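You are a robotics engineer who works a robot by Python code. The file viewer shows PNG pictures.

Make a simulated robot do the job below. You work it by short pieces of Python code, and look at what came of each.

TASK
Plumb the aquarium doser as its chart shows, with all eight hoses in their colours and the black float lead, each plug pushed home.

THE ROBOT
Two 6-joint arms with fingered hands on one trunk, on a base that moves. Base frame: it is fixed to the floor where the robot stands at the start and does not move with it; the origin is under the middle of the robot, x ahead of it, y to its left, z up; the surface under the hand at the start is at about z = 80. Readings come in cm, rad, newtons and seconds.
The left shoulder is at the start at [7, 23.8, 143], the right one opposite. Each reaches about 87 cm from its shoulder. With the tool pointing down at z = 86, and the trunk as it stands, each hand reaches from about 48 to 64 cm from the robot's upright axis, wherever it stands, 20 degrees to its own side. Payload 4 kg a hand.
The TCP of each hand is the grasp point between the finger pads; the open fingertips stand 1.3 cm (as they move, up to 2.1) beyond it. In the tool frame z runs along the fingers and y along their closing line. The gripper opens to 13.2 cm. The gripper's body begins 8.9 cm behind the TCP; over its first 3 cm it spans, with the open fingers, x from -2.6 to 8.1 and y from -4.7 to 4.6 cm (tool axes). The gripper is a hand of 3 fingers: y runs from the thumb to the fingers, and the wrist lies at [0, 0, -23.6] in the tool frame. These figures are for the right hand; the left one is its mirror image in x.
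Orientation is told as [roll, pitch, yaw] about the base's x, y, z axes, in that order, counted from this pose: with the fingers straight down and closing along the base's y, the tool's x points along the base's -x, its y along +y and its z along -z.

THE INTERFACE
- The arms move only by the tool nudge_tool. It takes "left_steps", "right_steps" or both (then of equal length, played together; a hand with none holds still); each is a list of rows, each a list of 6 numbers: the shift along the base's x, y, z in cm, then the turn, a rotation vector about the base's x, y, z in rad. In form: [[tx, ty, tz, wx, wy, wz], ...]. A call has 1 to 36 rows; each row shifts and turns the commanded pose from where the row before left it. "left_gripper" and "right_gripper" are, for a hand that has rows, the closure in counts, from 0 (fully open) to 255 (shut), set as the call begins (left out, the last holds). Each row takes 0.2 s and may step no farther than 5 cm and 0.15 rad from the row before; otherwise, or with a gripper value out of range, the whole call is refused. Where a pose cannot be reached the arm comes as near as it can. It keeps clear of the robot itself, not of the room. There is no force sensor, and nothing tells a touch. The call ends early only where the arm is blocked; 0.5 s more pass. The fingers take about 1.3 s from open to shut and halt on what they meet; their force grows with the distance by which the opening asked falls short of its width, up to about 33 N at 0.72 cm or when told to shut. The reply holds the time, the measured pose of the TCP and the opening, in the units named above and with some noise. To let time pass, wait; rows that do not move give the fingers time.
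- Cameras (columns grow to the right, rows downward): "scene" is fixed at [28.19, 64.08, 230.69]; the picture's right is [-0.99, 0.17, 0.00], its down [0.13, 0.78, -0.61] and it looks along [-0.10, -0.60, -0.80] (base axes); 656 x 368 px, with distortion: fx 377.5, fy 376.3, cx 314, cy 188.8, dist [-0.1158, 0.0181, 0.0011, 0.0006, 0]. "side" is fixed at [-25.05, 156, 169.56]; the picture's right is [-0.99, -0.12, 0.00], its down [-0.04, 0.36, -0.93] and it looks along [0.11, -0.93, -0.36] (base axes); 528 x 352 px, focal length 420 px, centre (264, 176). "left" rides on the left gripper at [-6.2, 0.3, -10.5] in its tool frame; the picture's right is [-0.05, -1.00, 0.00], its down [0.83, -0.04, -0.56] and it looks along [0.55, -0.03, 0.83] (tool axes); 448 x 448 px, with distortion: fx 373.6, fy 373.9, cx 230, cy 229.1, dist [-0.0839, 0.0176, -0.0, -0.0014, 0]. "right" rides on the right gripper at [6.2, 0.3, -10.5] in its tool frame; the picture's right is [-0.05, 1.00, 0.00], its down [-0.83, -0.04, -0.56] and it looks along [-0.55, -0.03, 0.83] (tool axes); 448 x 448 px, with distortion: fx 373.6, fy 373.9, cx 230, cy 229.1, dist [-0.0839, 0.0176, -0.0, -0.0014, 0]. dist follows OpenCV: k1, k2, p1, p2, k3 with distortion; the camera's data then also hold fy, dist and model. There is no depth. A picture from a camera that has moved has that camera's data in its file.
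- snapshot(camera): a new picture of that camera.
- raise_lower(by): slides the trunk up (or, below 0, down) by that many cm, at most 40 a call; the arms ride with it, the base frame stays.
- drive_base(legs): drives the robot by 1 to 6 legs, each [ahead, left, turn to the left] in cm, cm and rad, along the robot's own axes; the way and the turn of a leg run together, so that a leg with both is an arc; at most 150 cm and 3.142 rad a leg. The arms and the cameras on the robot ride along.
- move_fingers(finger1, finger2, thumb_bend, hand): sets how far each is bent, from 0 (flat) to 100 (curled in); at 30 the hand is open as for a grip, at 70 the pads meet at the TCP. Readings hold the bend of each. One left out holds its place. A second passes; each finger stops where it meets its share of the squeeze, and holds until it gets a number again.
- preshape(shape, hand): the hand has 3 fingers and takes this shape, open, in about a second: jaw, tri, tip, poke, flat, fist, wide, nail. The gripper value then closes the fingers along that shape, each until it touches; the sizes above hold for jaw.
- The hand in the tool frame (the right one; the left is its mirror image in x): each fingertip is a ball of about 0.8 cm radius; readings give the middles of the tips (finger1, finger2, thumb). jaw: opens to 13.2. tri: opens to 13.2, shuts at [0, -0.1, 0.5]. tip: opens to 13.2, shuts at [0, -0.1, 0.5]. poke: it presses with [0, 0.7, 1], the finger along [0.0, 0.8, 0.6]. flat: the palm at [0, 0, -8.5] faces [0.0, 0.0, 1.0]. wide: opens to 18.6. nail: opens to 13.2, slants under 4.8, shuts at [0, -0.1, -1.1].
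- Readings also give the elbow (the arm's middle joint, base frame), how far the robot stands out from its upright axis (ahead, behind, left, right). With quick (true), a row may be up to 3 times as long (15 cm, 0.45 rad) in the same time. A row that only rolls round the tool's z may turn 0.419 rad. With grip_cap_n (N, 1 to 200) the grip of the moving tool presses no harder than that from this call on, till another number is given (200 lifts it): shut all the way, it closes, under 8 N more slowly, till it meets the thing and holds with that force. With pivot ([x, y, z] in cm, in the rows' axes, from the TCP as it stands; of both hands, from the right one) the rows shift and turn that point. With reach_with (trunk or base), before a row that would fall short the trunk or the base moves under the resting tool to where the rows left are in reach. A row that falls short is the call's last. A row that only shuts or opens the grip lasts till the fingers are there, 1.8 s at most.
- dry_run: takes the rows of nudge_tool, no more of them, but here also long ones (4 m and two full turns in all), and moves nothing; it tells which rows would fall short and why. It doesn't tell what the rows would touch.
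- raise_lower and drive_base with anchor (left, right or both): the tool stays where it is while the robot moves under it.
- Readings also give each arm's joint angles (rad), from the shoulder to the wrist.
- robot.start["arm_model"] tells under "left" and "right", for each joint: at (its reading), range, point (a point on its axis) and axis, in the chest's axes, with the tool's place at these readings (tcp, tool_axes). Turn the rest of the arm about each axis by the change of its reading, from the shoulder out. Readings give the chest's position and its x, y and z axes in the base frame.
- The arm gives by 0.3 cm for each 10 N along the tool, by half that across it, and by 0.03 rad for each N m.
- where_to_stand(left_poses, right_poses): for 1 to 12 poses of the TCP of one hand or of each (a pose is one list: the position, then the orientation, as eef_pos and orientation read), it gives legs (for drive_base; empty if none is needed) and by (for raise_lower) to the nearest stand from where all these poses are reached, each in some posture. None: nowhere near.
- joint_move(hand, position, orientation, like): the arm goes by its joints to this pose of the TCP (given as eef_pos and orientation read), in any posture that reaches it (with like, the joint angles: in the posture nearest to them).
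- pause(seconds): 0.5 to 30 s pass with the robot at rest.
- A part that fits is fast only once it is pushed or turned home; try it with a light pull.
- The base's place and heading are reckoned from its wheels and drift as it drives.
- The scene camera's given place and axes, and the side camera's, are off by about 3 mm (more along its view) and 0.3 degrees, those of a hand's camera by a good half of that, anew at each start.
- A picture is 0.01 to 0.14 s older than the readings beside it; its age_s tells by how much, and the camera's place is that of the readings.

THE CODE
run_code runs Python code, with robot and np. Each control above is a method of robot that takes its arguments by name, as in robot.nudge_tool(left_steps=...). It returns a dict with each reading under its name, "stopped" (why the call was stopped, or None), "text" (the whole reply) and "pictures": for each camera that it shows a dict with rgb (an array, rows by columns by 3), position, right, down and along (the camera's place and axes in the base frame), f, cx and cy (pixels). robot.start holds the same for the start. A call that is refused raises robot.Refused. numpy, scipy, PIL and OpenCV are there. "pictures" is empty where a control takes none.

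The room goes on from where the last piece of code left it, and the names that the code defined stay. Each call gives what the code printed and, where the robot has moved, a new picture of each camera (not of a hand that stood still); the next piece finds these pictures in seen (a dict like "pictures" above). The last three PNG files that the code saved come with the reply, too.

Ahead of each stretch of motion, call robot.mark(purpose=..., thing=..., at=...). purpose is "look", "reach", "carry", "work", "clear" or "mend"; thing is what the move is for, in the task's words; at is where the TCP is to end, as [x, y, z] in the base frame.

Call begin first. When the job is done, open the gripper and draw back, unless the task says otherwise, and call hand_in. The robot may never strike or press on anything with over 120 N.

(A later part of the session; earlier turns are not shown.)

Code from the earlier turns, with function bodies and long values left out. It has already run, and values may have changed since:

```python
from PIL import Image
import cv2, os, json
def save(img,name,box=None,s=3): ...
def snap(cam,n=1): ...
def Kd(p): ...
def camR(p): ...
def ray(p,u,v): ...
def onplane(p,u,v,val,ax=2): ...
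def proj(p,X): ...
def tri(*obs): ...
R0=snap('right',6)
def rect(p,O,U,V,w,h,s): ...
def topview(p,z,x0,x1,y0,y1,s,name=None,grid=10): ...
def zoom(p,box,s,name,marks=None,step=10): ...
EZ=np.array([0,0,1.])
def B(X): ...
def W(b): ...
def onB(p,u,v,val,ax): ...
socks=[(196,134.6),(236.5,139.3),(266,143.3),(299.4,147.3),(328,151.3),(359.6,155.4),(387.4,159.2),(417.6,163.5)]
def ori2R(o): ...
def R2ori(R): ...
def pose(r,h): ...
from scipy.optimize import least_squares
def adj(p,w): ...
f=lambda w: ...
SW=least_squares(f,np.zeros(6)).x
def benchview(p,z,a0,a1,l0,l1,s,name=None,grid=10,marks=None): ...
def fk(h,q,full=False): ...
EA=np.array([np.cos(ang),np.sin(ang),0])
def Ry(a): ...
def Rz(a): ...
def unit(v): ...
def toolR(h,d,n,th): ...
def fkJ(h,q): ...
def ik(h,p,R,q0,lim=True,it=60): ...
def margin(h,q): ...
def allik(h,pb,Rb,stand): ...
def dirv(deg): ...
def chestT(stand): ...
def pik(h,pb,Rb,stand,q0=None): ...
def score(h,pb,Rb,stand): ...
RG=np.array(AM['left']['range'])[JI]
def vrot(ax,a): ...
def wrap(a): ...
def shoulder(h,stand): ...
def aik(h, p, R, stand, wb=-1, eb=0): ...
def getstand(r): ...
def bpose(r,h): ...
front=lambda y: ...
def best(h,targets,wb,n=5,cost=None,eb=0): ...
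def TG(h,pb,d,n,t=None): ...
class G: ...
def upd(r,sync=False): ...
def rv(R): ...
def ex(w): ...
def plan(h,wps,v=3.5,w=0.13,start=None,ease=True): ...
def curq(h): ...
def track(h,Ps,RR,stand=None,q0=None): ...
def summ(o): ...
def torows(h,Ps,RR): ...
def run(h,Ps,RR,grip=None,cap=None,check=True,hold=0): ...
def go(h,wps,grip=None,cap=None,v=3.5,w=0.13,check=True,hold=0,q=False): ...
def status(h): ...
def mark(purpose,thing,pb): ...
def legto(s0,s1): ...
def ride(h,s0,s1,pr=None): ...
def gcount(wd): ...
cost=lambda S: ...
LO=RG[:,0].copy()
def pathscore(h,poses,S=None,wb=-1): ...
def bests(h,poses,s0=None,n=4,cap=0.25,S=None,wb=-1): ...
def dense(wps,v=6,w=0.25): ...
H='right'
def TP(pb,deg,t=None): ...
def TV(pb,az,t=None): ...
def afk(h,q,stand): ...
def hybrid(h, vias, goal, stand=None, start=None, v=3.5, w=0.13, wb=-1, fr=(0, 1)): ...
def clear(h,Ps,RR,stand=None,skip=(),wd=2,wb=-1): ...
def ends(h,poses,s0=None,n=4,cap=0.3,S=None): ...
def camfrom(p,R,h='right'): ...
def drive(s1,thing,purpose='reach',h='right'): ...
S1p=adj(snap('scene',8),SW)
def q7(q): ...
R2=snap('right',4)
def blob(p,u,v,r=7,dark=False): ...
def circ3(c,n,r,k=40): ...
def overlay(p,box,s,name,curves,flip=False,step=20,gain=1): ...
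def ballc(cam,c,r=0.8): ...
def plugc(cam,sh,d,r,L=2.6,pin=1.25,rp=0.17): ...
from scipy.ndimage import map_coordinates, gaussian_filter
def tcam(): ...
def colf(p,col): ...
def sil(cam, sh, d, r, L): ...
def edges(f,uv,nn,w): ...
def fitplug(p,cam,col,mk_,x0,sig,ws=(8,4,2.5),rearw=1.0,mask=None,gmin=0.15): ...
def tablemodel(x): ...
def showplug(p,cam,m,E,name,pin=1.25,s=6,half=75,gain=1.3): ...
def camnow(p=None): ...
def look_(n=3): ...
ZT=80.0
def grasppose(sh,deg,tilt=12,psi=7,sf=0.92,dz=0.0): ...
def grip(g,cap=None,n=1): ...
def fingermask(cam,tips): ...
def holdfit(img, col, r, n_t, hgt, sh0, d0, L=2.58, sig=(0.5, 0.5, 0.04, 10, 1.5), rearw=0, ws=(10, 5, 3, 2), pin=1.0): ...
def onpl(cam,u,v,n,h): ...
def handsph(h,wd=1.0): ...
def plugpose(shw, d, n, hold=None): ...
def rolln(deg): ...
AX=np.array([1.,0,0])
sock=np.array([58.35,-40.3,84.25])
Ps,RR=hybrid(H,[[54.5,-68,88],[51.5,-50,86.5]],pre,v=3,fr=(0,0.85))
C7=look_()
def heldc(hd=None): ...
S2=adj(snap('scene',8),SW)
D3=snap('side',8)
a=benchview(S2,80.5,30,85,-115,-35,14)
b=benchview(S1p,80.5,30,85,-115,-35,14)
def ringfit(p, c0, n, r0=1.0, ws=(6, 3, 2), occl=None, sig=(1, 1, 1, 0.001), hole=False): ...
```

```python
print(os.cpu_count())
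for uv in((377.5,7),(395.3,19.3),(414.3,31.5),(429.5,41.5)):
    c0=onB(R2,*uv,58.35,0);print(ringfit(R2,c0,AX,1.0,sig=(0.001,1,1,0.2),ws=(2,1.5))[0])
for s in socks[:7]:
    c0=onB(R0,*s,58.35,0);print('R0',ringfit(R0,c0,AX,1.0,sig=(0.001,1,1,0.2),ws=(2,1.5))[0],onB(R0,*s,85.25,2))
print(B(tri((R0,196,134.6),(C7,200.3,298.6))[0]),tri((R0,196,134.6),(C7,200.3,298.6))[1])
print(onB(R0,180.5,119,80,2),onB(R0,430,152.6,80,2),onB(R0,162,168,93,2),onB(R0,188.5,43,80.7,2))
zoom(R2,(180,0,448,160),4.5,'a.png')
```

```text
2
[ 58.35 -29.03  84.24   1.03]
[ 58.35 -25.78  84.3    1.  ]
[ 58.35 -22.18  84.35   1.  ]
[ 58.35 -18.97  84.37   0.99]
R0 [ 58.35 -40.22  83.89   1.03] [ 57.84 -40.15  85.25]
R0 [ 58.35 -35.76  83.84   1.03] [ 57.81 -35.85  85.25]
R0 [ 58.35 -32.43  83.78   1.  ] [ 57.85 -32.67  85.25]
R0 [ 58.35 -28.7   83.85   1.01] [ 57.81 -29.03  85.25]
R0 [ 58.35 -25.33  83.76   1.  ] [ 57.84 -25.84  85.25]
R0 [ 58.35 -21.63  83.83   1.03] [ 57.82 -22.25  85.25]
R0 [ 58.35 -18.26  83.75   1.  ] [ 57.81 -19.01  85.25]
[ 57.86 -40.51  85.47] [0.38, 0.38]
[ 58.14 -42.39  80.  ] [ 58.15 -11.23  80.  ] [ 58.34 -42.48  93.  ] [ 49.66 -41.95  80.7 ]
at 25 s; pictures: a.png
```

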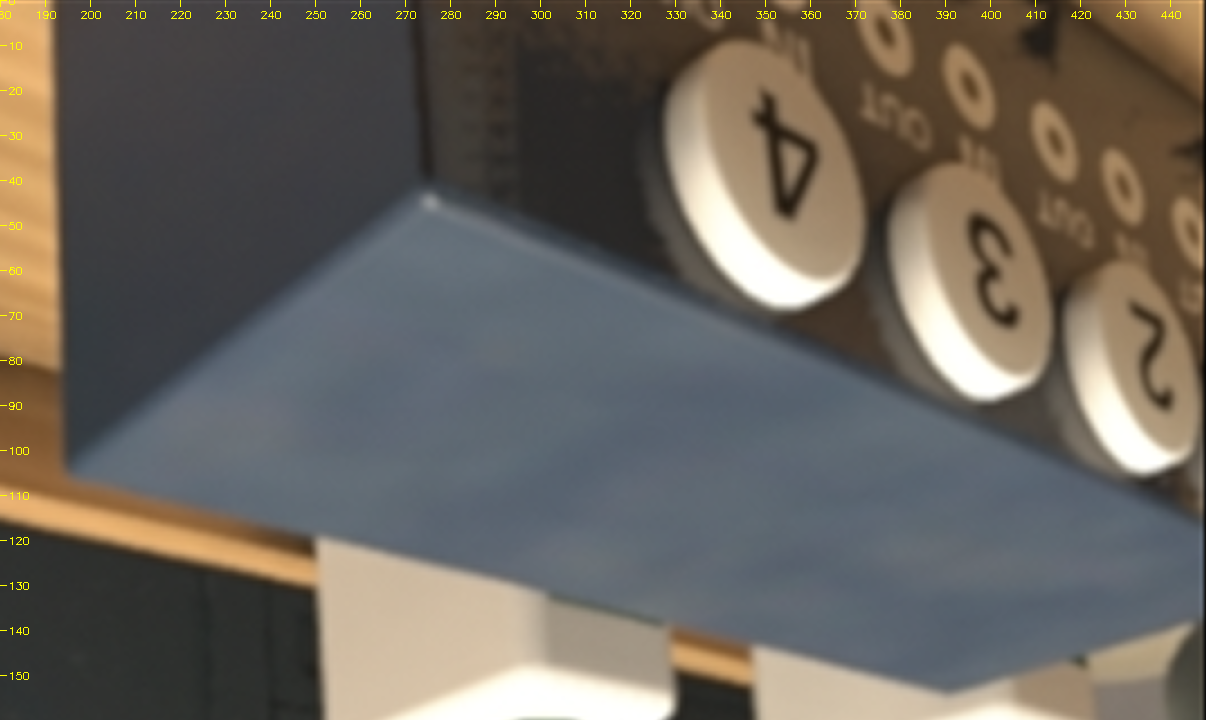

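```python
sh=np.array([55.0,-61.0,80.7]);d=dirv(68)
goal=TP(sh-d*3.0+[0,0,7],72,np.radians(6))
Ps,RR=hybrid(H,[[51.5,-46,88]],goal,fr=(0.1,1));print(summ(track(H,Ps,RR)),clear(H,Ps,RR,wd=3))
mark('mend','black float lead plug',sh-d*2.2+[0,0,1])
run(H,Ps,RR,grip=gcount(2.8));status(H)
C8=look_();zoom(C8,(0,0,448,448),2.5,'a.png',step=20)
benchview(C8,80.6,44,66,-74,-52,40,'b.png',grid=2)
```

```text
rows 10 minmargin 0.25@0 maxstep 0.23 endq [ 0.08  0.46  1.49  0.53 -1.49 -2.37] elbowz 111 {'FR': (3.2, 0, 9)}
t=27.2 right [ 54.01 -63.9   87.69] err [ 0.13 -0.12 -0.01] [0.003, 0.006, 0.001] w 2.85 q [ 0.12  0.42  1.45  0.49 -1.51 -2.38] tips [[1.14, 2.24, 0.49], [-1.2, 2.2, 0.56], [0.0, -2.32, 0.35]]
at 27 s; pictures: scene, right, side, a.png, b.png
```

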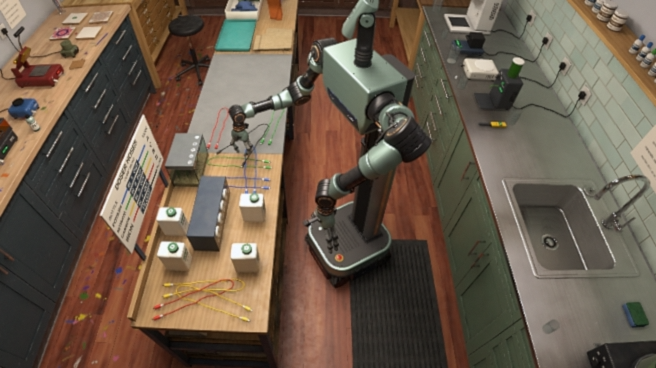

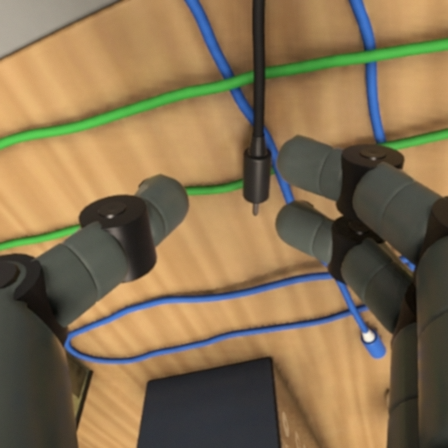

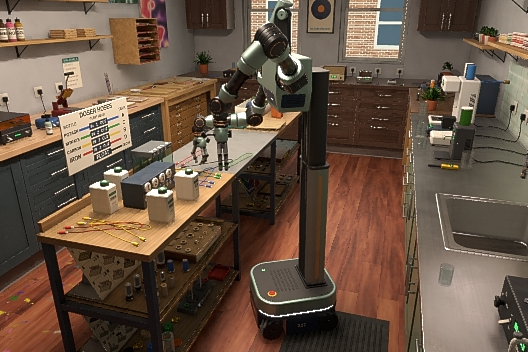

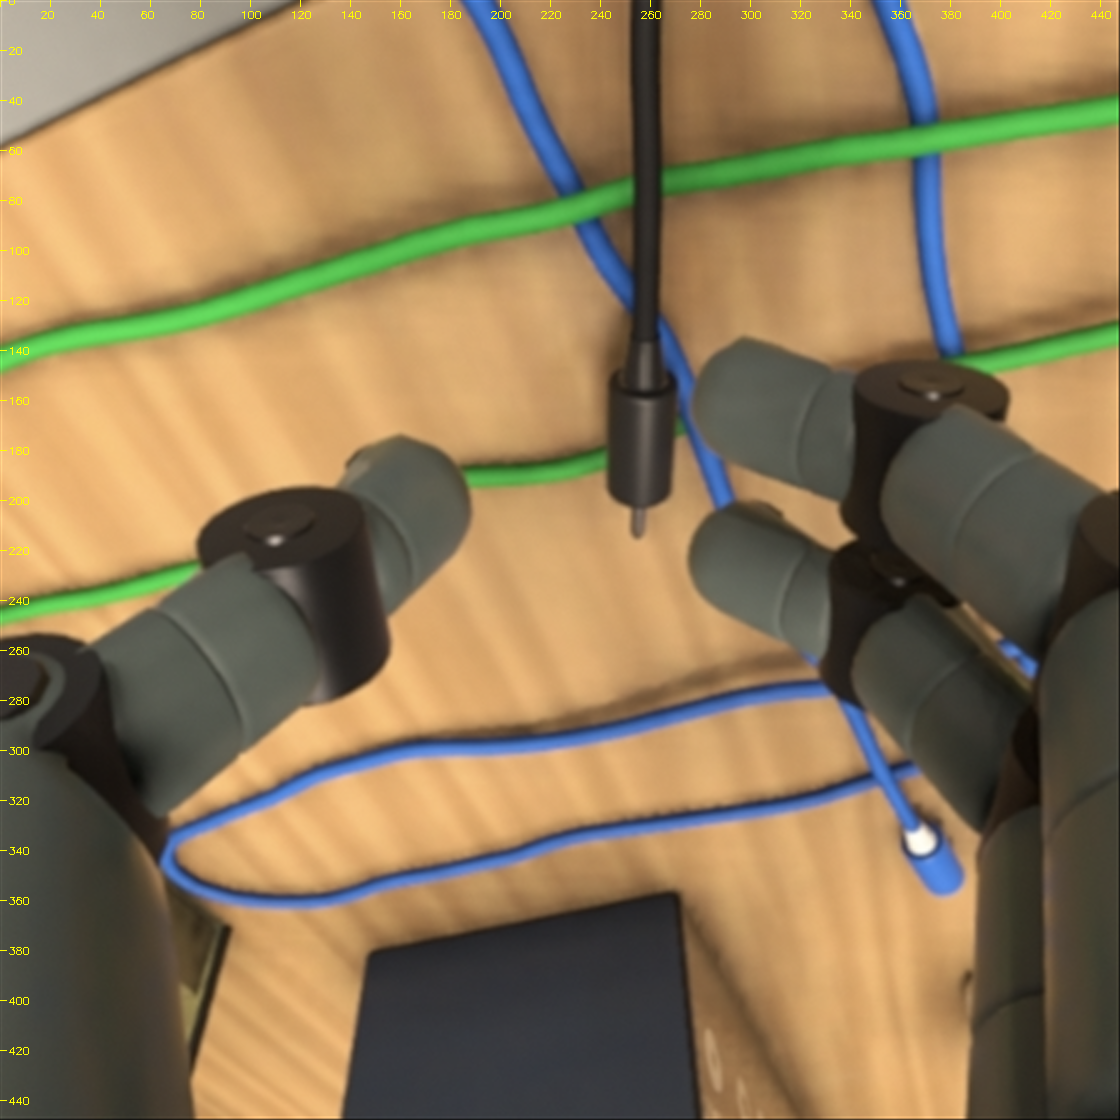

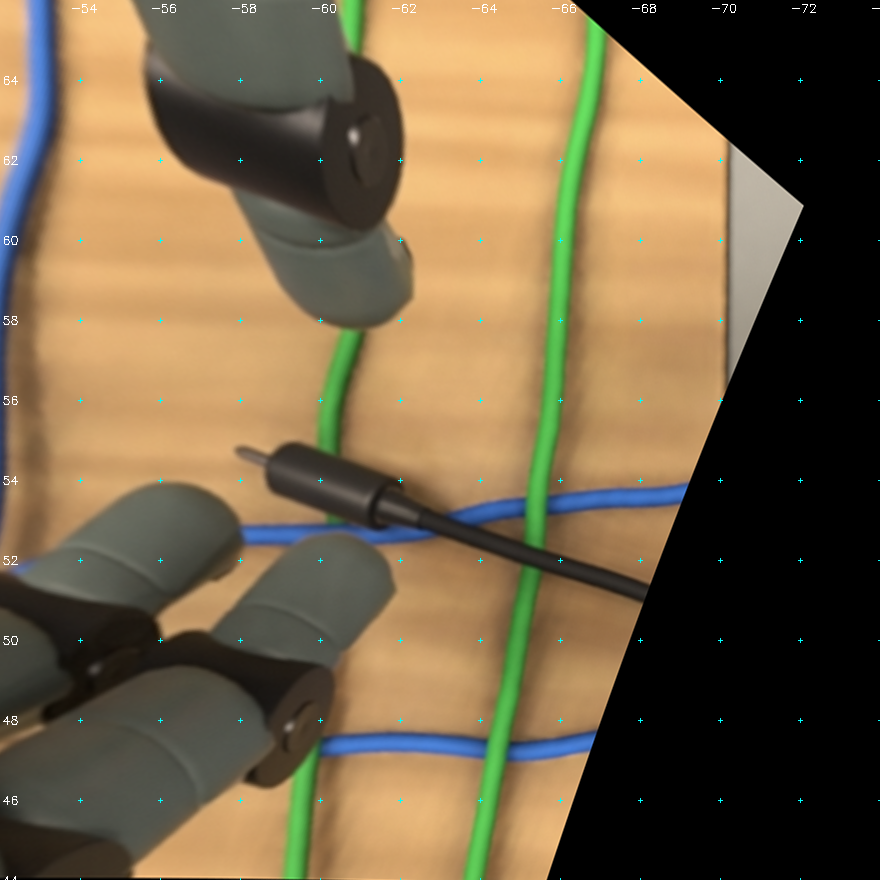

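```python
b2=onB(S2,216.6,153.4,80.68,2);b3=onB(S2,226,147,80.4,2);print(b2,b3,np.degrees(np.arctan2(*(b2-b3)[1::-1])))
sh=b2+[-0.3,-0.7,0];deg=48;d=dirv(deg)
goal=TP(sh-d*2.6+[0,0,4.5],deg+8,np.radians(2))
Ps,RR=plan(H,[goal]);print(summ(track(H,Ps,RR)),clear(H,Ps,RR,wd=5))
mark('mend','black float lead, free plug',sh-d*2.2+[0,0,0])
r=upd(robot.preshape(shape='nail',hand='right'));status(H)
run(H,Ps,RR,grip=gcount(2.8));status(H);print(G.r['right_bend'])
C9=look_();zoom(C9,(0,0,448,448),2.5,'a.png',step=20)
```

```text
[ 69.22 -68.36  80.68] [ 64.9  -73.39  80.4 ] 49.331585118989544
rows 6 minmargin 0.14@5 maxstep 0.27 endq [ 0.68  0.47  0.49  0.42 -1.21 -2.5 ] elbowz 114 {'tank': (2.7, 5, 21), 'table': (3.8, 5, 0)}
t=28.1 right [ 54.02 -63.86  87.7 ] err [ 0.15 -0.08  0.  ] [0.005, 0.004, 0.001] w 12.4 q [ 0.13  0.42  1.45  0.49 -1.51 -2.38] tips [[1.17, 7.31, 0.59], [-1.21, 7.28, 0.53], [-0.06, -7.45, 0.53]]
t=30.0 right [ 65.79 -70.18  85.41] err [-1.4   0.81  0.23] [0.009, 0.008, 0.033] w 3.03 q [ 0.63  0.45  0.59  0.41 -1.26 -2.48] tips [[1.24, 2.2, -1.14], [-1.21, 2.32, -1.09], [-0.01, -2.74, -1.19]]
[66.0, 66.0, 44.0]
at 30 s; pictures: scene, right, side, a.png
```

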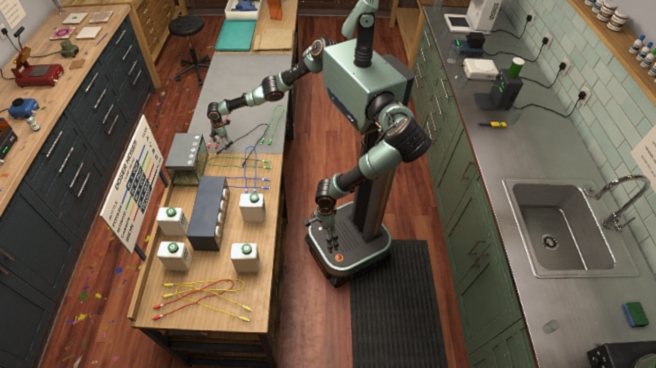

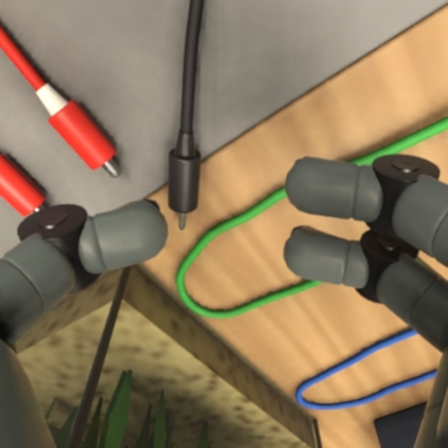

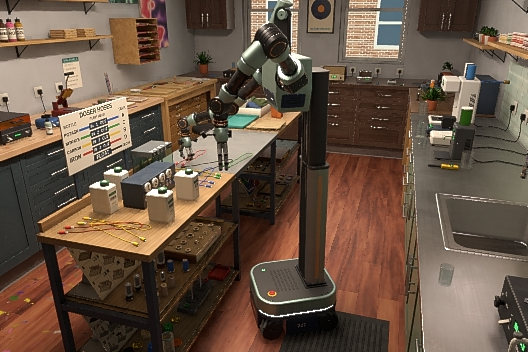

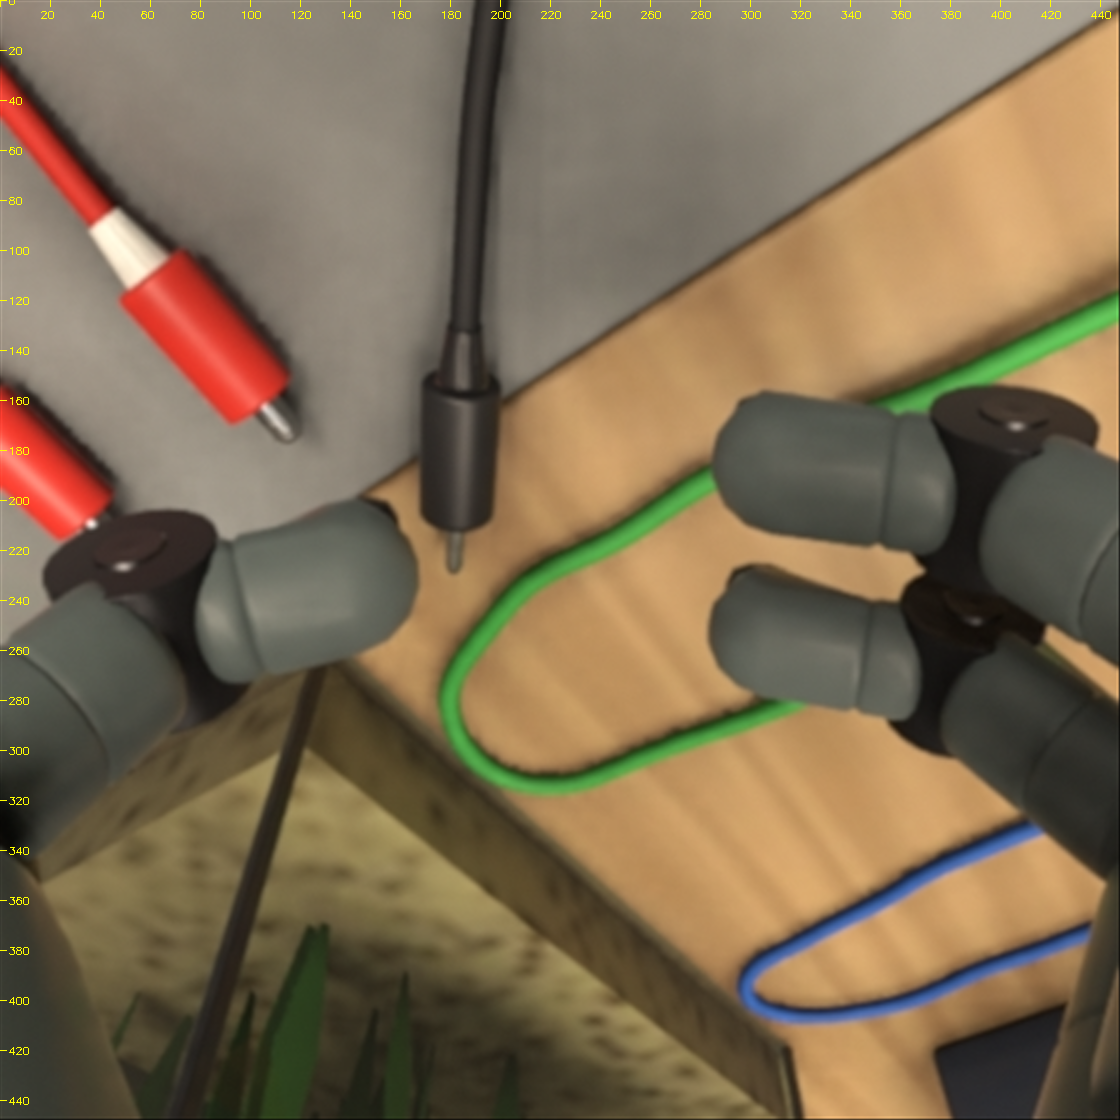

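```python
print(G.r['text']);print(Ps)
for nm,uv,x in(('thumb DIP',(52,218),1.0),('f1 DIP',(405,165),2.2),('f2 DIP',(388,241),-0.2),('thumb nail',(152,201),0.0),('f2 nail',(298,226),-1.2),('f1 nail',(305,156),1.2)):
    print(nm,onplane(tcam(),*uv,x,0))
overlay(C9,(60,130,400,310),4.2,'a.png',[ballc(tcam(),t) for t in np.array(G.r['right_fingertips'])],gain=1.6)
```

```text
t: 30.0
left_eef_pos: [13.19, -3.62, 112.51]
left_orientation: [0.005, -0.021, 0.312]
left_gripper_width: 13.2
left_shape: jaw
left_bend: [30.0, 30.0, 30.0]
left_fingertips: [[-1.22, 7.41, 0.44], [1.13, 7.43, 0.42], [0.01, -7.46, 0.45]]
left_joint angles: [-0.583, 2.356, 0.0, 2.126, -1.253, 0.649, -0.92]
left_elbow: [-9.47, 0.38, 160.17]
right_eef_pos: [52.32, -80.72, 85.41]
right_orientation: [0.012, -0.038, 0.832]
right_gripper_width: 3.03
right_shape: nail
right_bend: [66.0, 66.0, 44.0]
right_fingertips: [[1.24, 2.2, -1.14], [-1.21, 2.32, -1.09], [-0.01, -2.74, -1.19]]
right_joint angles: [0.634, 0.447, 0.0, 0.586, 0.405, -1.264, -2.477]
right_elbow: [21.07, -78.05, 121.13]
right hand out of reach, approached as far as the arm can: row 5 (row 5: the arm is stretched; short by 0.4 cm and 0.0 rad)
right joints allow a turn about the tool's z of: [5.585, -0.349]
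trunk travel left (down, up): [-87.5, 6.5]
robot x, y, heading: [-15.5, -50.66, 0.32]
stands out: [59.9, 26.0, 53.0, 57.1]
chest position: [-14.0, -51.42, 142.81]
chest axes: [[0.9493, 0.3141, -0.0106], [-0.314, 0.9494, 0.0077], [0.0125, -0.004, 0.9999]]
[[ 55.34 -64.57  87.42]
 [ 58.   -66.02  86.92]
 [ 60.66 -67.46  86.41]
 [ 63.33 -68.9   85.91]
 [ 65.99 -70.34  85.41]
 [ 67.19 -70.99  85.18]]
thumb DIP [ 1.   -5.06 -1.79]
f1 DIP [ 2.2   4.41 -1.93]
f2 DIP [-0.2   4.43 -1.87]
thumb nail [-0.   -2.82  0.73]
f2 nail [-1.2   2.24  0.6 ]
f1 nail [1.2  2.45 1.21]
at 30 s; pictures: a.png
```

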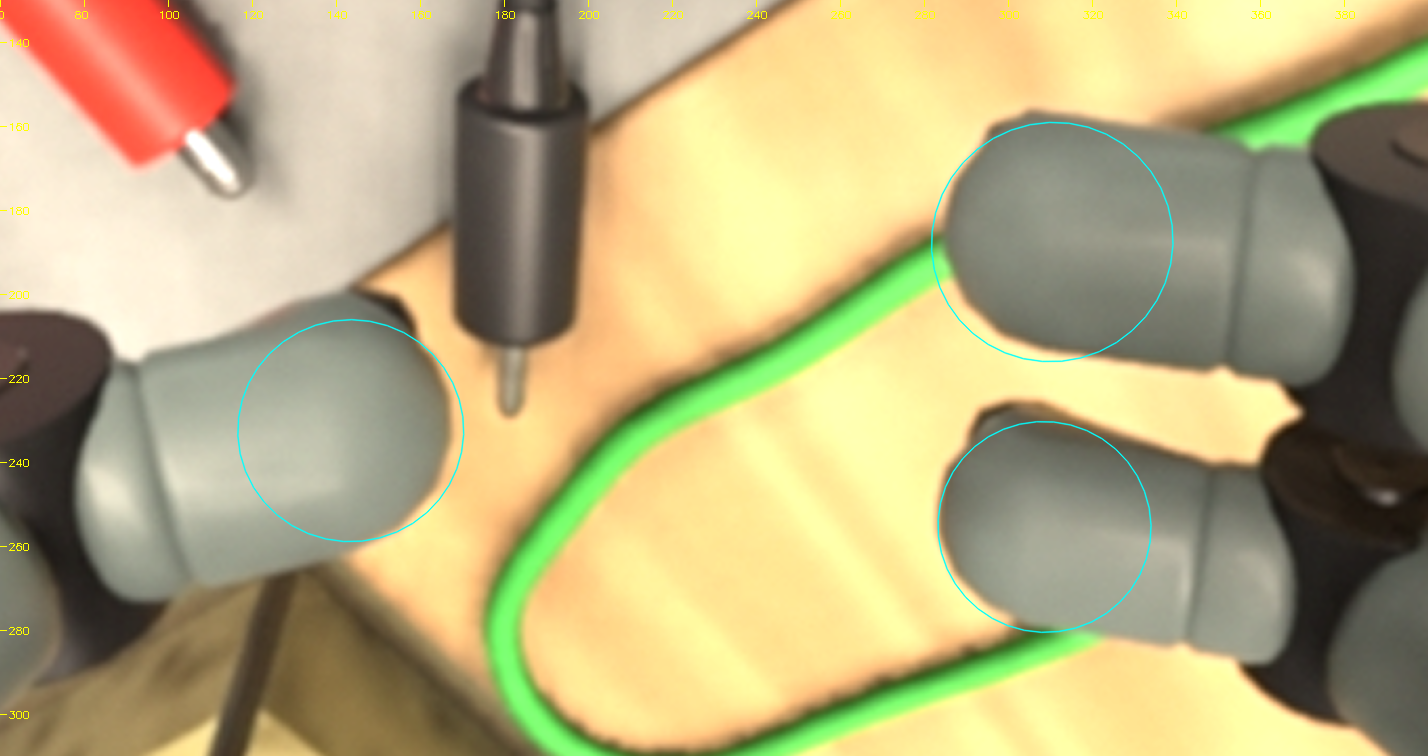

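```python
LO[2]=0.64
import inspect
def margin6(q): return np.minimum(q-LO,RG[:,1]-q).min(-1)
_aik=aik
def aik(h,p,R,stand,wb=-1,eb=0):
    q,m,el,wr=_aik(h,p,R,stand,wb,eb);return q,np.minimum(m,np.where(m>-1,q[...,2]-0.64,-1)),el,wr
_track=track
def track(h,Ps,RR,stand=None,q0=None): return [(q,min(m,q[2]-0.62),s,e,w) for q,m,s,e,w in _track(h,Ps,RR,stand,q0)]
def upd(r,sync=False):
    G.r=r;short=[l for l in r['text'].split('\n') if 'reach' in l or 'short' in l or 'block' in l]
    if r.get('stopped') or short: print('STOPPED',r.get('stopped'),short);sync=True;r['stopped']=r.get('stopped') or 'short'
    if sync:
        for h in('left','right'): p,R=bpose(r,h);G.cmd[h]=(p-G.off,R)
    return r
G.off=np.array([0.07,-0.04,0.05]);upd(G.r,True)
C9=camnow(C9)
c=onB(C9,182.5,206,80.68,2);print(c)
x,E,e=fitplug(C9,C9,'black',tablemodel,[c[0],c[1],50,0.675,2.65,80.675],[1,1,10,0.1,0.001,0.001],rearw=0);print(x,e);showplug(C9,C9,tablemodel(x),E,'a.png',pin=1.4)
xb=x.copy()
c=onB(C9,103,160,80.8,2);x,E,e=fitplug(C9,C9,'red',tablemodel,[c[0],c[1],88,0.8,2.6,80.8],[1,1,10,0.1,0.1,0.001]);print('red',x,e);showplug(C9,C9,tablemodel(x),E,'b.png',pin=0.9)
s=getstand(G.r)
for Hh in(143,139,135,131,127):
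    s[2]=Hh;print(Hh,[(aik(H,*t,s)[0].round(1).tolist(),round(float(aik(H,*t,s)[1]),2)) for t in[TP([68,-70,80],55,0.03)]+[TV([76,-65.7,99],az,0.03) for az in(160,180,200,220)]])
```

```text
STOPPED None ['right hand out of reach, approached as far as the arm can: row 5 (row 5: the arm is stretched; short by 0.4 cm and 0.0 rad)']
[ 69.34 -69.14  80.68]
[ 69.29 -69.21  48.98   0.68   2.65  80.67] 0.1962774389605356
red [ 70.55 -73.05  86.42   0.68   2.64  80.8 ] 0.3629887574147322
143 [([0.8, 0.4, 0.2, 0.4, -1.0, -2.6], -1.0), ([0.3, 0.2, 0.9, -1.7, -0.8, -2.6], 0.23), ([0.2, 0.3, 1.0, -2.0, -0.5, -2.3], 0.39), ([0.2, 0.5, 0.9, -3.0, -0.4, -1.2], -0.13), ([0.4, 0.5, 0.5, 2.6, -0.9, -0.7], -0.15)]
139 [([0.8, 0.4, 0.2, 0.4, -1.1, -2.5], -1.0), ([0.3, 0.2, 1.1, -1.6, -0.8, -2.9], 0.14), ([0.1, 0.4, 1.2, -1.6, -0.4, -2.7], 0.35), ([0.1, 0.5, 1.2, -2.8, -0.3, -1.4], 0.04), ([0.2, 0.6, 0.8, 2.7, -0.7, -0.6], 0.19)]
135 [([0.7, 0.5, 0.6, 0.4, -1.3, -2.4], -0.06), ([0.2, 0.2, 1.3, -1.4, -0.8, -3.1], -0.06), ([0.1, 0.4, 1.4, -1.3, -0.4, -3.0], 0.04), ([0.0, 0.6, 1.3, -2.5, -0.2, -1.6], 0.39), ([0.1, 0.7, 1.1, 2.7, -0.6, -0.5], 0.19)]
131 [([0.6, 0.5, 0.8, 0.4, -1.5, -2.4], 0.17), ([0.2, 0.2, 1.4, -1.3, -0.8, 3.0], -0.04), ([0.1, 0.4, 1.5, -1.0, -0.5, 3.1], -0.07), ([-0.0, 0.7, 1.5, -1.7, -0.1, -2.4], 0.64), ([0.1, 0.8, 1.2, 2.7, -0.5, -0.4], 0.19)]
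127 [([0.6, 0.5, 1.0, 0.5, -1.6, -2.3], 0.32), ([0.2, 0.3, 1.5, -1.1, -0.9, 2.9], 0.11), ([0.1, 0.5, 1.6, -0.8, -0.5, 2.9], 0.12), ([-0.0, 0.7, 1.6, -0.9, -0.2, -3.1], -0.07), ([0.0, 0.8, 1.3, 2.7, -0.4, -0.3], 0.18)]
at 30 s; pictures: a.png, b.png
```

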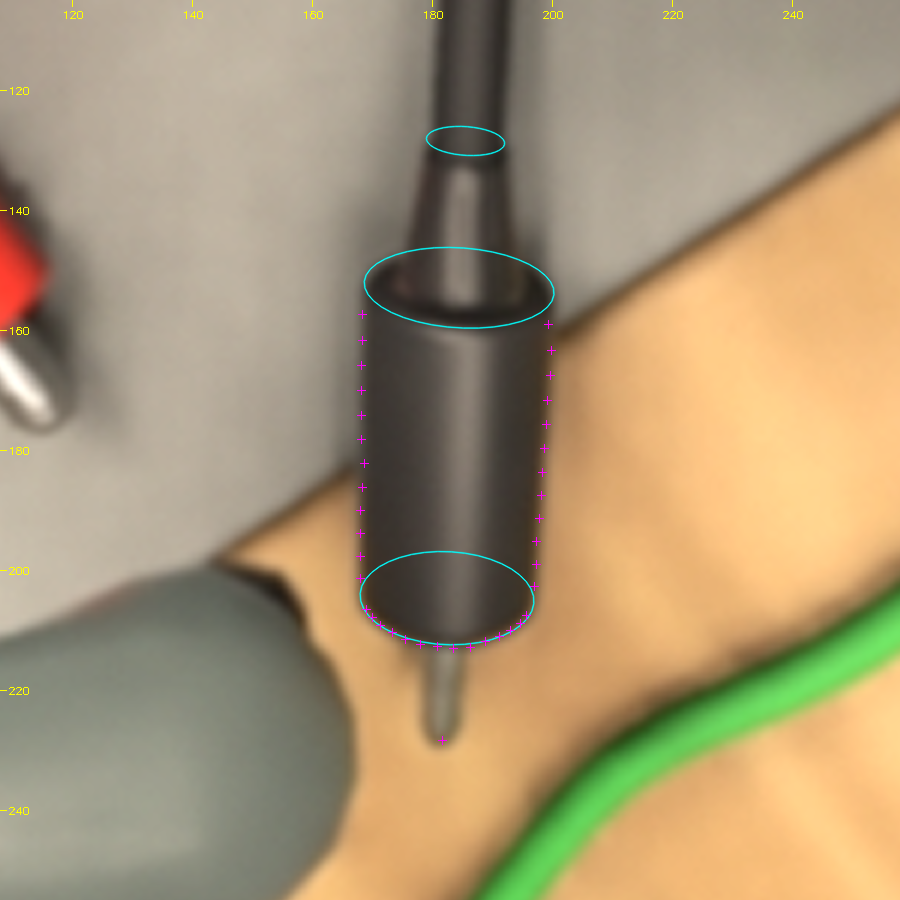

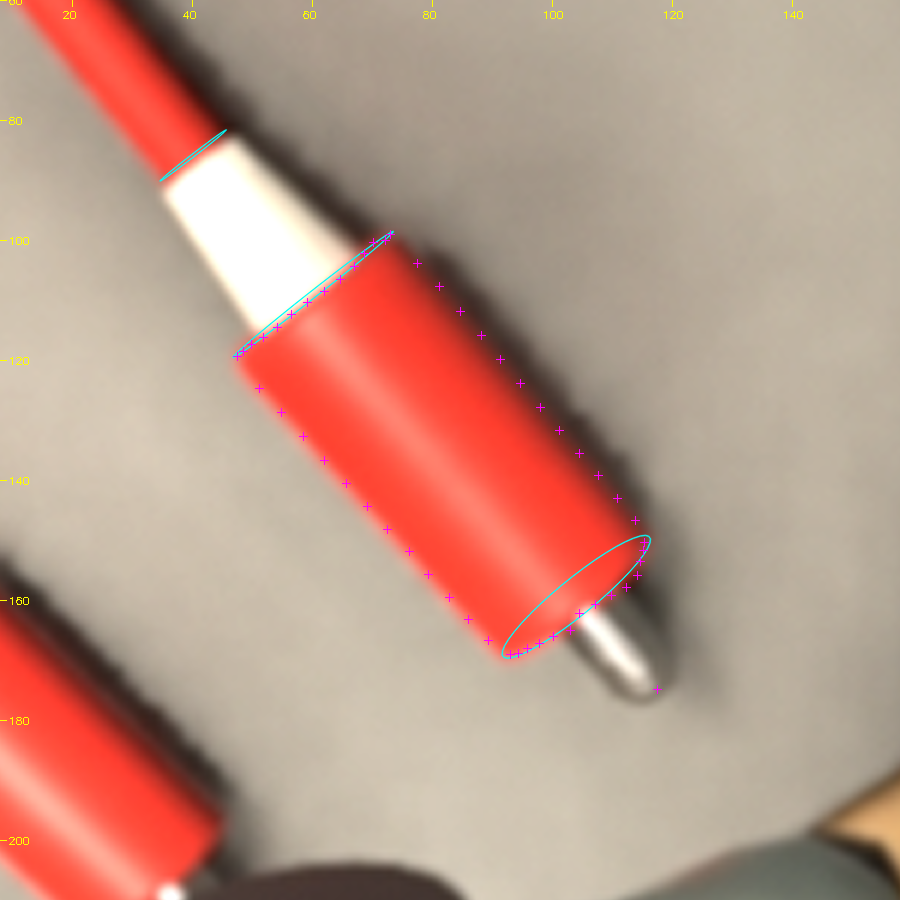

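```python
g=np.meshgrid(np.arange(-14,9,2.),np.arange(-90,46,3.),np.arange(113,150,3.),np.arange(0.2,1.01,0.1),indexing='ij')
ST=np.stack([x.ravel() for x in g],-1);ST=ST[ST[:,0]+front(ST[:,3])<30.5]
def ends(h,poses,s0=None,n=4,cap=0.25,S=None,sing=0.2):
    S=ST if S is None else S;M=np.full(len(S),9.)
    for p,R in poses:
        q,m,el,wr=aik(h,p,R,S,-1);M=np.minimum(M,np.minimum(np.minimum(m,np.abs(q[:,4])-sing),1.45-q[:,1]))
    s0=getstand(G.r) if s0 is None else s0
    sc=np.minimum(M,cap)-(0.002*np.hypot(S[:,0]-s0[0],S[:,1]-s0[1])+0.003*np.abs(S[:,2]-s0[2])+0.08*np.abs(S[:,3]-s0[3]));sc[M<=0]=-9
    return [(S[k].round(2).tolist(),round(float(M[k]),2)) for k in np.argsort(-sc)[:n]]
t4=np.radians(4)
for az in(170,180,190,200,215,230):
    print(az,ends(H,[TP([68,-70.5,81.5],56,t4),TV([76,-65.7,99],az,t4),TV([76,-65.7,102],az,t4)],n=3))
    print('   +float',ends(H,[TP([68,-70.5,81.5],56,t4),TV([76,-65.7,99],az,t4),TV([76,-65.7,102],az,t4),TP([54,-41,86],8,t4)],n=3))
```

```text
170 [([2.0, -45.0, 143.0, 0.6], 0.26), ([0.0, -48.0, 143.0, 0.7], 0.29), ([-2.0, -54.0, 143.0, 0.8], 0.25)]
   +float [([2.0, -45.0, 143.0, 0.6], 0.26), ([0.0, -48.0, 143.0, 0.7], 0.29), ([-2.0, -54.0, 143.0, 0.8], 0.25)]
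180 [([2.0, -48.0, 143.0, 0.5], 0.27), ([0.0, -51.0, 143.0, 0.6], 0.27), ([2.0, -45.0, 143.0, 0.5], 0.25)]
   +float [([2.0, -48.0, 143.0, 0.5], 0.25), ([0.0, -51.0, 143.0, 0.6], 0.27), ([2.0, -45.0, 143.0, 0.5], 0.25)]
190 [([0.0, -51.0, 143.0, 0.6], 0.26), ([2.0, -54.0, 143.0, 0.6], 0.27), ([2.0, -51.0, 143.0, 0.6], 0.29)]
   +float [([0.0, -51.0, 143.0, 0.6], 0.26), ([2.0, -54.0, 143.0, 0.6], 0.25), ([2.0, -51.0, 143.0, 0.6], 0.29)]
200 [([2.0, -48.0, 143.0, 0.6], 0.28), ([0.0, -54.0, 143.0, 0.7], 0.3), ([0.0, -51.0, 143.0, 0.7], 0.33)]
   +float [([2.0, -48.0, 143.0, 0.6], 0.28), ([0.0, -54.0, 143.0, 0.7], 0.3), ([0.0, -51.0, 143.0, 0.7], 0.33)]
215 [([-2.0, -54.0, 140.0, 0.7], 0.31), ([-2.0, -51.0, 140.0, 0.7], 0.31), ([-2.0, -54.0, 143.0, 0.8], 0.28)]
   +float [([-2.0, -54.0, 140.0, 0.7], 0.31), ([-2.0, -51.0, 140.0, 0.7], 0.31), ([-2.0, -54.0, 143.0, 0.8], 0.28)]
230 [([2.0, -60.0, 143.0, 0.5], 0.32), ([0.0, -57.0, 140.0, 0.5], 0.29), ([2.0, -57.0, 143.0, 0.5], 0.24)]
   +float [([-4.0, -51.0, 134.0, 0.5], 0.24), ([-2.0, -54.0, 140.0, 0.9], 0.26), ([-2.0, -57.0, 140.0, 0.9], 0.29)]
at 30 s; pictures: none, as the robot has not moved
```

```python
def grasppose(sh,deg,tilt=4,psi=7,sf=1.0,press=0.05,roll=0):
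    d=dirv(deg);lat=np.cross(EZ,d);t=np.radians(tilt);R=ex(d*np.radians(roll))@toolR(H,dirv(deg+psi),EZ,t)
    f=R@[-1.2,1.35,0.5];m=R@[0,0.05,0.5];rear=R@[1.2,1.6,0.5]
    p=np.array(sh,float)-d*(sf+f@d)-lat*(m@lat);p[2]=ZT+0.97+0.5*t-press-rear[2]
    return p-G.off,R
gp=grasppose([xb[0],xb[1],80.675],xb[2],tilt=4,press=0.08);print(gp[0])
mark('mend','black float lead, free plug',gp[0])
upd(robot.preshape(shape='jaw',hand='right'))
r=upd(robot.raise_lower(by=-11,anchor='right'),True);status(H);print(getstand(r))
go(H,[(gp[0]+[0,0,2.6],gp[1])],grip=gcount(2.3),v=0.7,hold=1)
C10=look_()
x,E,e=fitplug(C10,C10,'black',tablemodel,xb,[1,1,10,0.001,0.001,0.001],rearw=0);print(x,e);xb=x
showplug(C10,C10,tablemodel(x),E,'a.png',pin=1.4,half=130,s=4)
print(clear(H,[gp[0]],[gp[1]],wd=2.3))
```

```text
[ 67.91 -70.75  81.46]
t=33.2 right [ 65.81 -69.98  85.57] err [ 0.07 -0.04  0.05] [0.0, 0.0, 0.0] w 13.14 q [ 0.51  0.55  1.09  0.5  -1.63 -2.32] tips [[1.13, 7.39, 0.46], [-1.17, 7.46, 0.51], [-0.01, -7.49, 0.35]]
[ -6.29 -52.6  131.94   0.5 ]
t=34.9 right [ 67.94 -70.91  83.88] err [ 0.03 -0.16 -0.18] [-0.002, 0.0, 0.004] w 4.51 q [ 0.58  0.55  0.93  0.49 -1.52 -2.37] tips [[1.25, 2.46, 0.66], [-1.2, 2.49, 0.59], [0.0, -3.71, 0.54]]
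[ 69.45 -68.95  48.3    0.68   2.65  80.68] 0.24978104384975103
{'table': (0.1, 0, 0), 'tank': (2.3, 0, 21)}
at 35 s; pictures: scene, right, left, side, a.png
```

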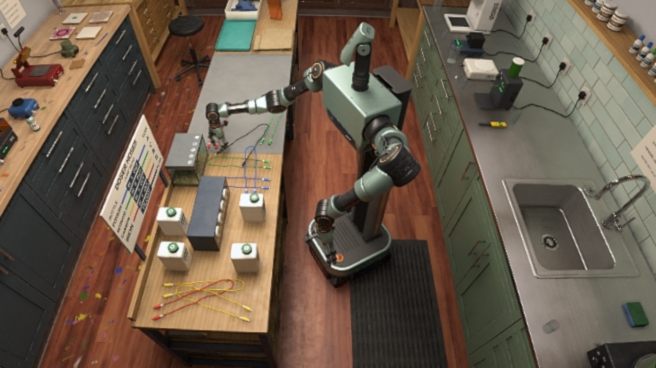

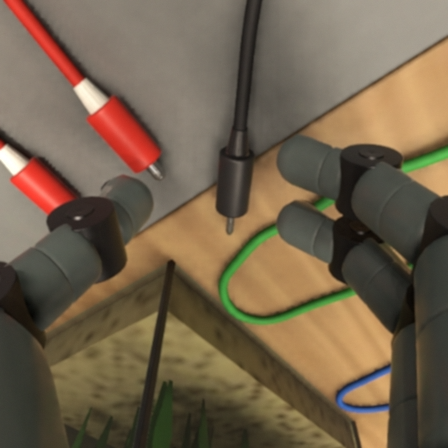

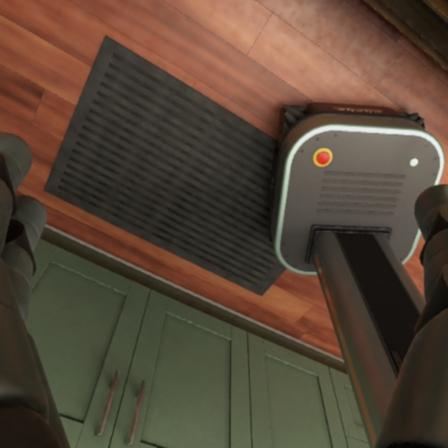

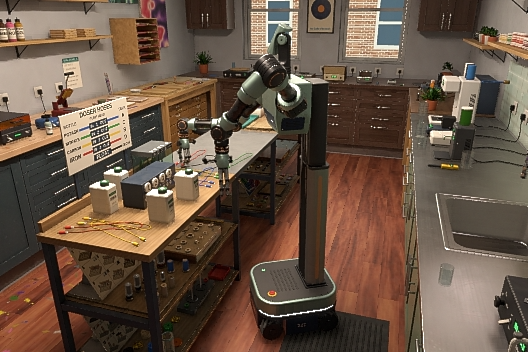

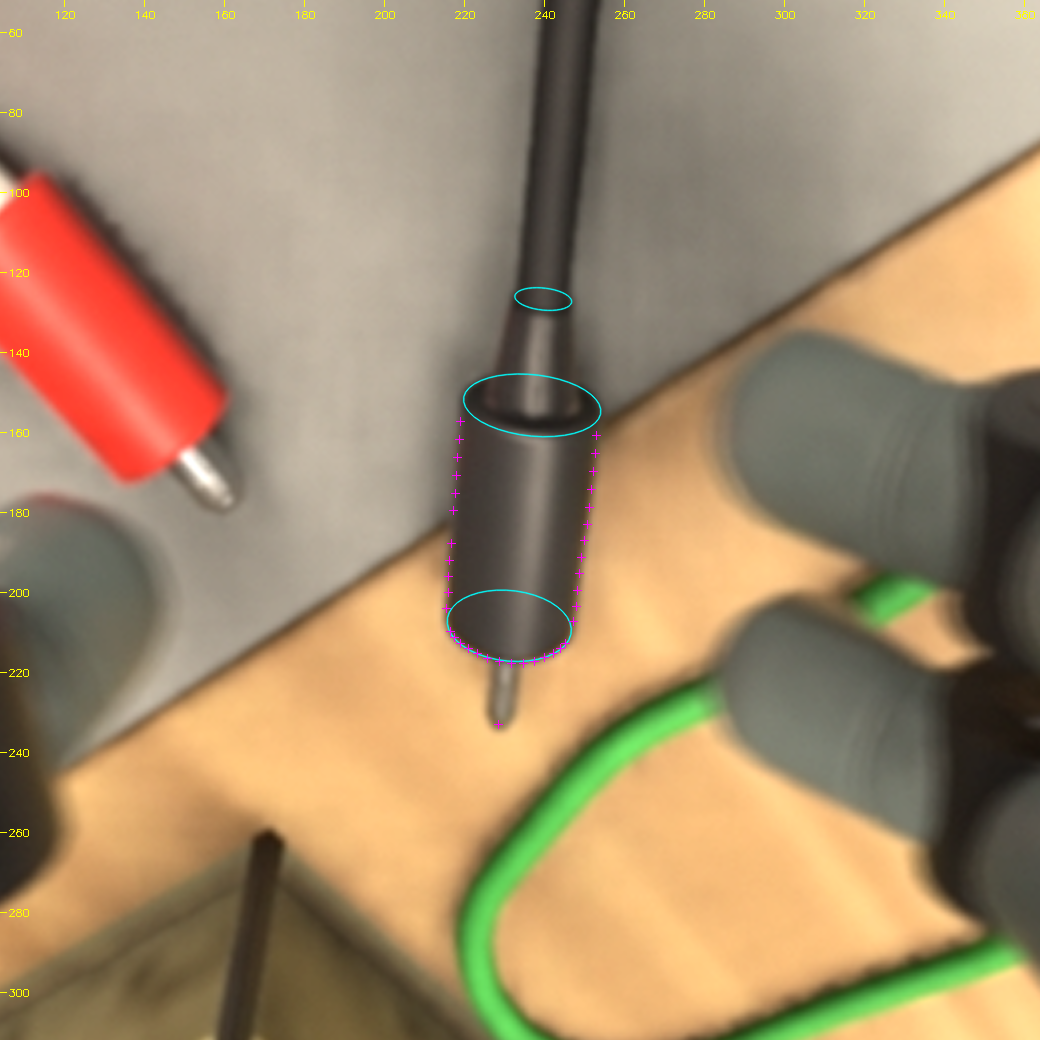

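```python
G.errs=[np.array([0.07,-0.04,0.05]),np.array([0.03,-0.16,-0.18])]
def adderr():
    G.errs.append(bpose(G.r,H)[0]-G.cmd[H][0]);G.off=np.mean(G.errs[-6:],0)
G.off=np.mean(G.errs,0)
C10=look_()
x,E,e=fitplug(C10,C10,'black',tablemodel,xb,[1,1,10,0.1,0.001,0.001],rearw=0);print(x,e);xb=x
gp=grasppose([xb[0],xb[1],80.675],xb[2],tilt=4,press=0.1)
go(H,[(gp[0]+[0,0,0.7],gp[1]),gp],v=1.2)
C11=look_()
x,E,e=fitplug(C11,C11,'black',tablemodel,xb,[1,1,10,0.1,0.001,0.001],rearw=0,mask=fingermask(tcam(),G.r['right_fingertips']));print(x,e)
showplug(C11,C11,tablemodel(x),E,'a.png',pin=1.4,half=110,s=5)
```

```text
[ 69.38 -69.07  48.73   0.68   2.65  80.68] 0.19680921086359895
t=36.5 right [ 68.02 -70.76  81.6 ] err [ 0.01 -0.21  0.05] [-0.003, 0.007, 0.001] w 2.34 q [ 0.61  0.52  0.81  0.46 -1.45 -2.4 ] tips [[1.19, 1.89, 0.48], [-1.18, 1.91, 0.48], [-0.01, -2.07, 0.42]]
[ 69.36 -69.04  48.8    0.69   2.65  80.68] 0.19644180075581
at 37 s; pictures: scene, right, side, a.png
```

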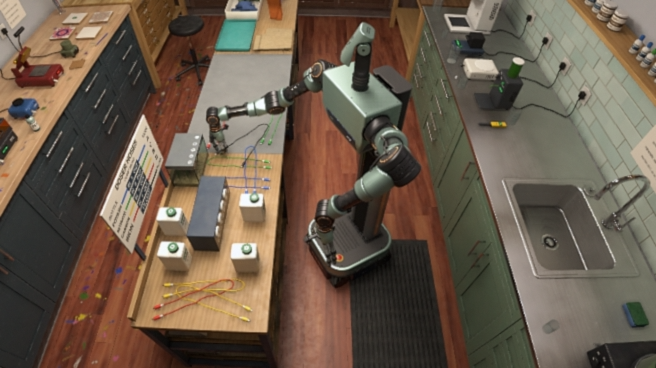

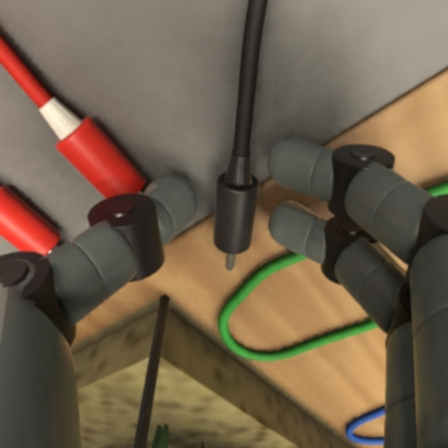

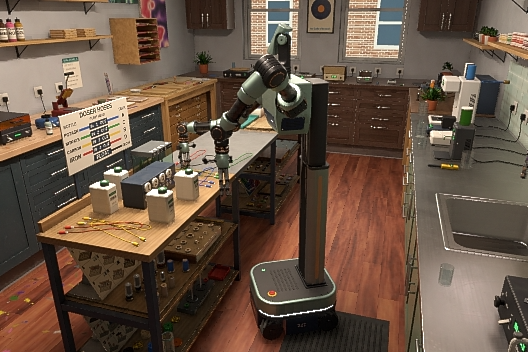

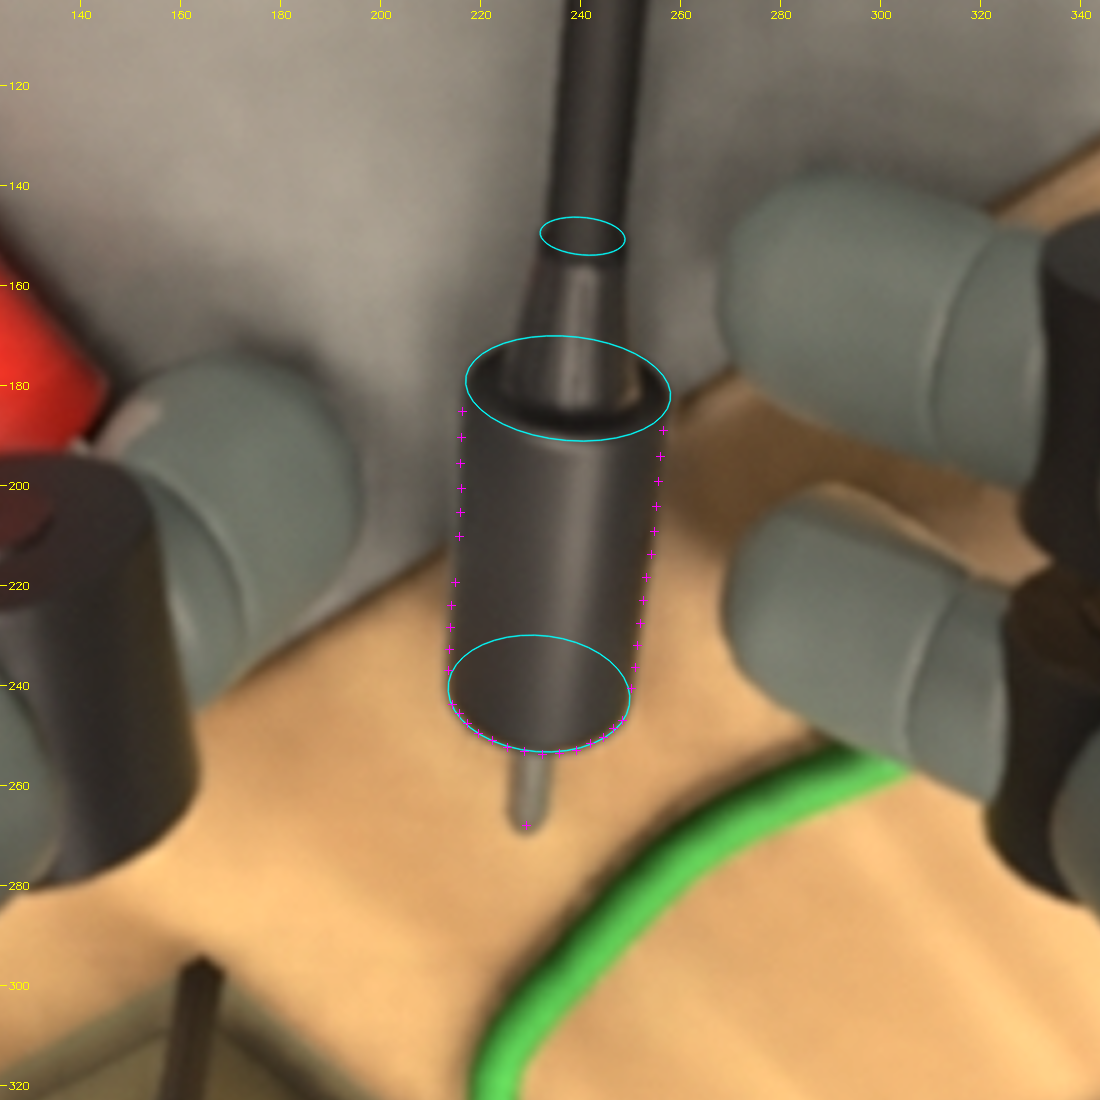

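```python
p,R=G.cmd[H];run(H,np.array([p-[0,0,0.08]]),np.array([R]),grip=255,cap=20,hold=3);status(H)
pz=bpose(G.r,H)[0][2];C12=look_()
mark('carry','black float lead plug to tank FLOAT',[76,-65.7,99])
go(H,[(p+[0,0,0.8],R),(p+[-0.5,-0.5,4],R)],v=1.4)
C13=look_()
Image.fromarray(np.hstack([zoom(c['rgb'],(150,110,330,290),4,None,step=20) for c in(C12,C13)])).save('a.png')
```

```text
t=38.3 right [ 68.1  -70.72  81.52] err [ 0.08 -0.16  0.05] [-0.003, 0.004, 0.001] w 0.68 q [ 0.62  0.52  0.81  0.46 -1.44 -2.4 ] tips [[1.19, 1.14, 0.49], [-1.29, 1.09, 0.55], [-0.03, -1.04, 0.35]]
t=39.7 right [ 67.5  -71.1   85.44] err [-0.02 -0.05 -0.11] [-0.005, 0.005, 0.001] w 0.68 q [ 0.56  0.56  1.    0.52 -1.57 -2.34] tips [[1.19, 1.14, 0.49], [-1.29, 1.09, 0.55], [-0.03, -1.04, 0.35]]
at 40 s; pictures: scene, right, side, a.png
```

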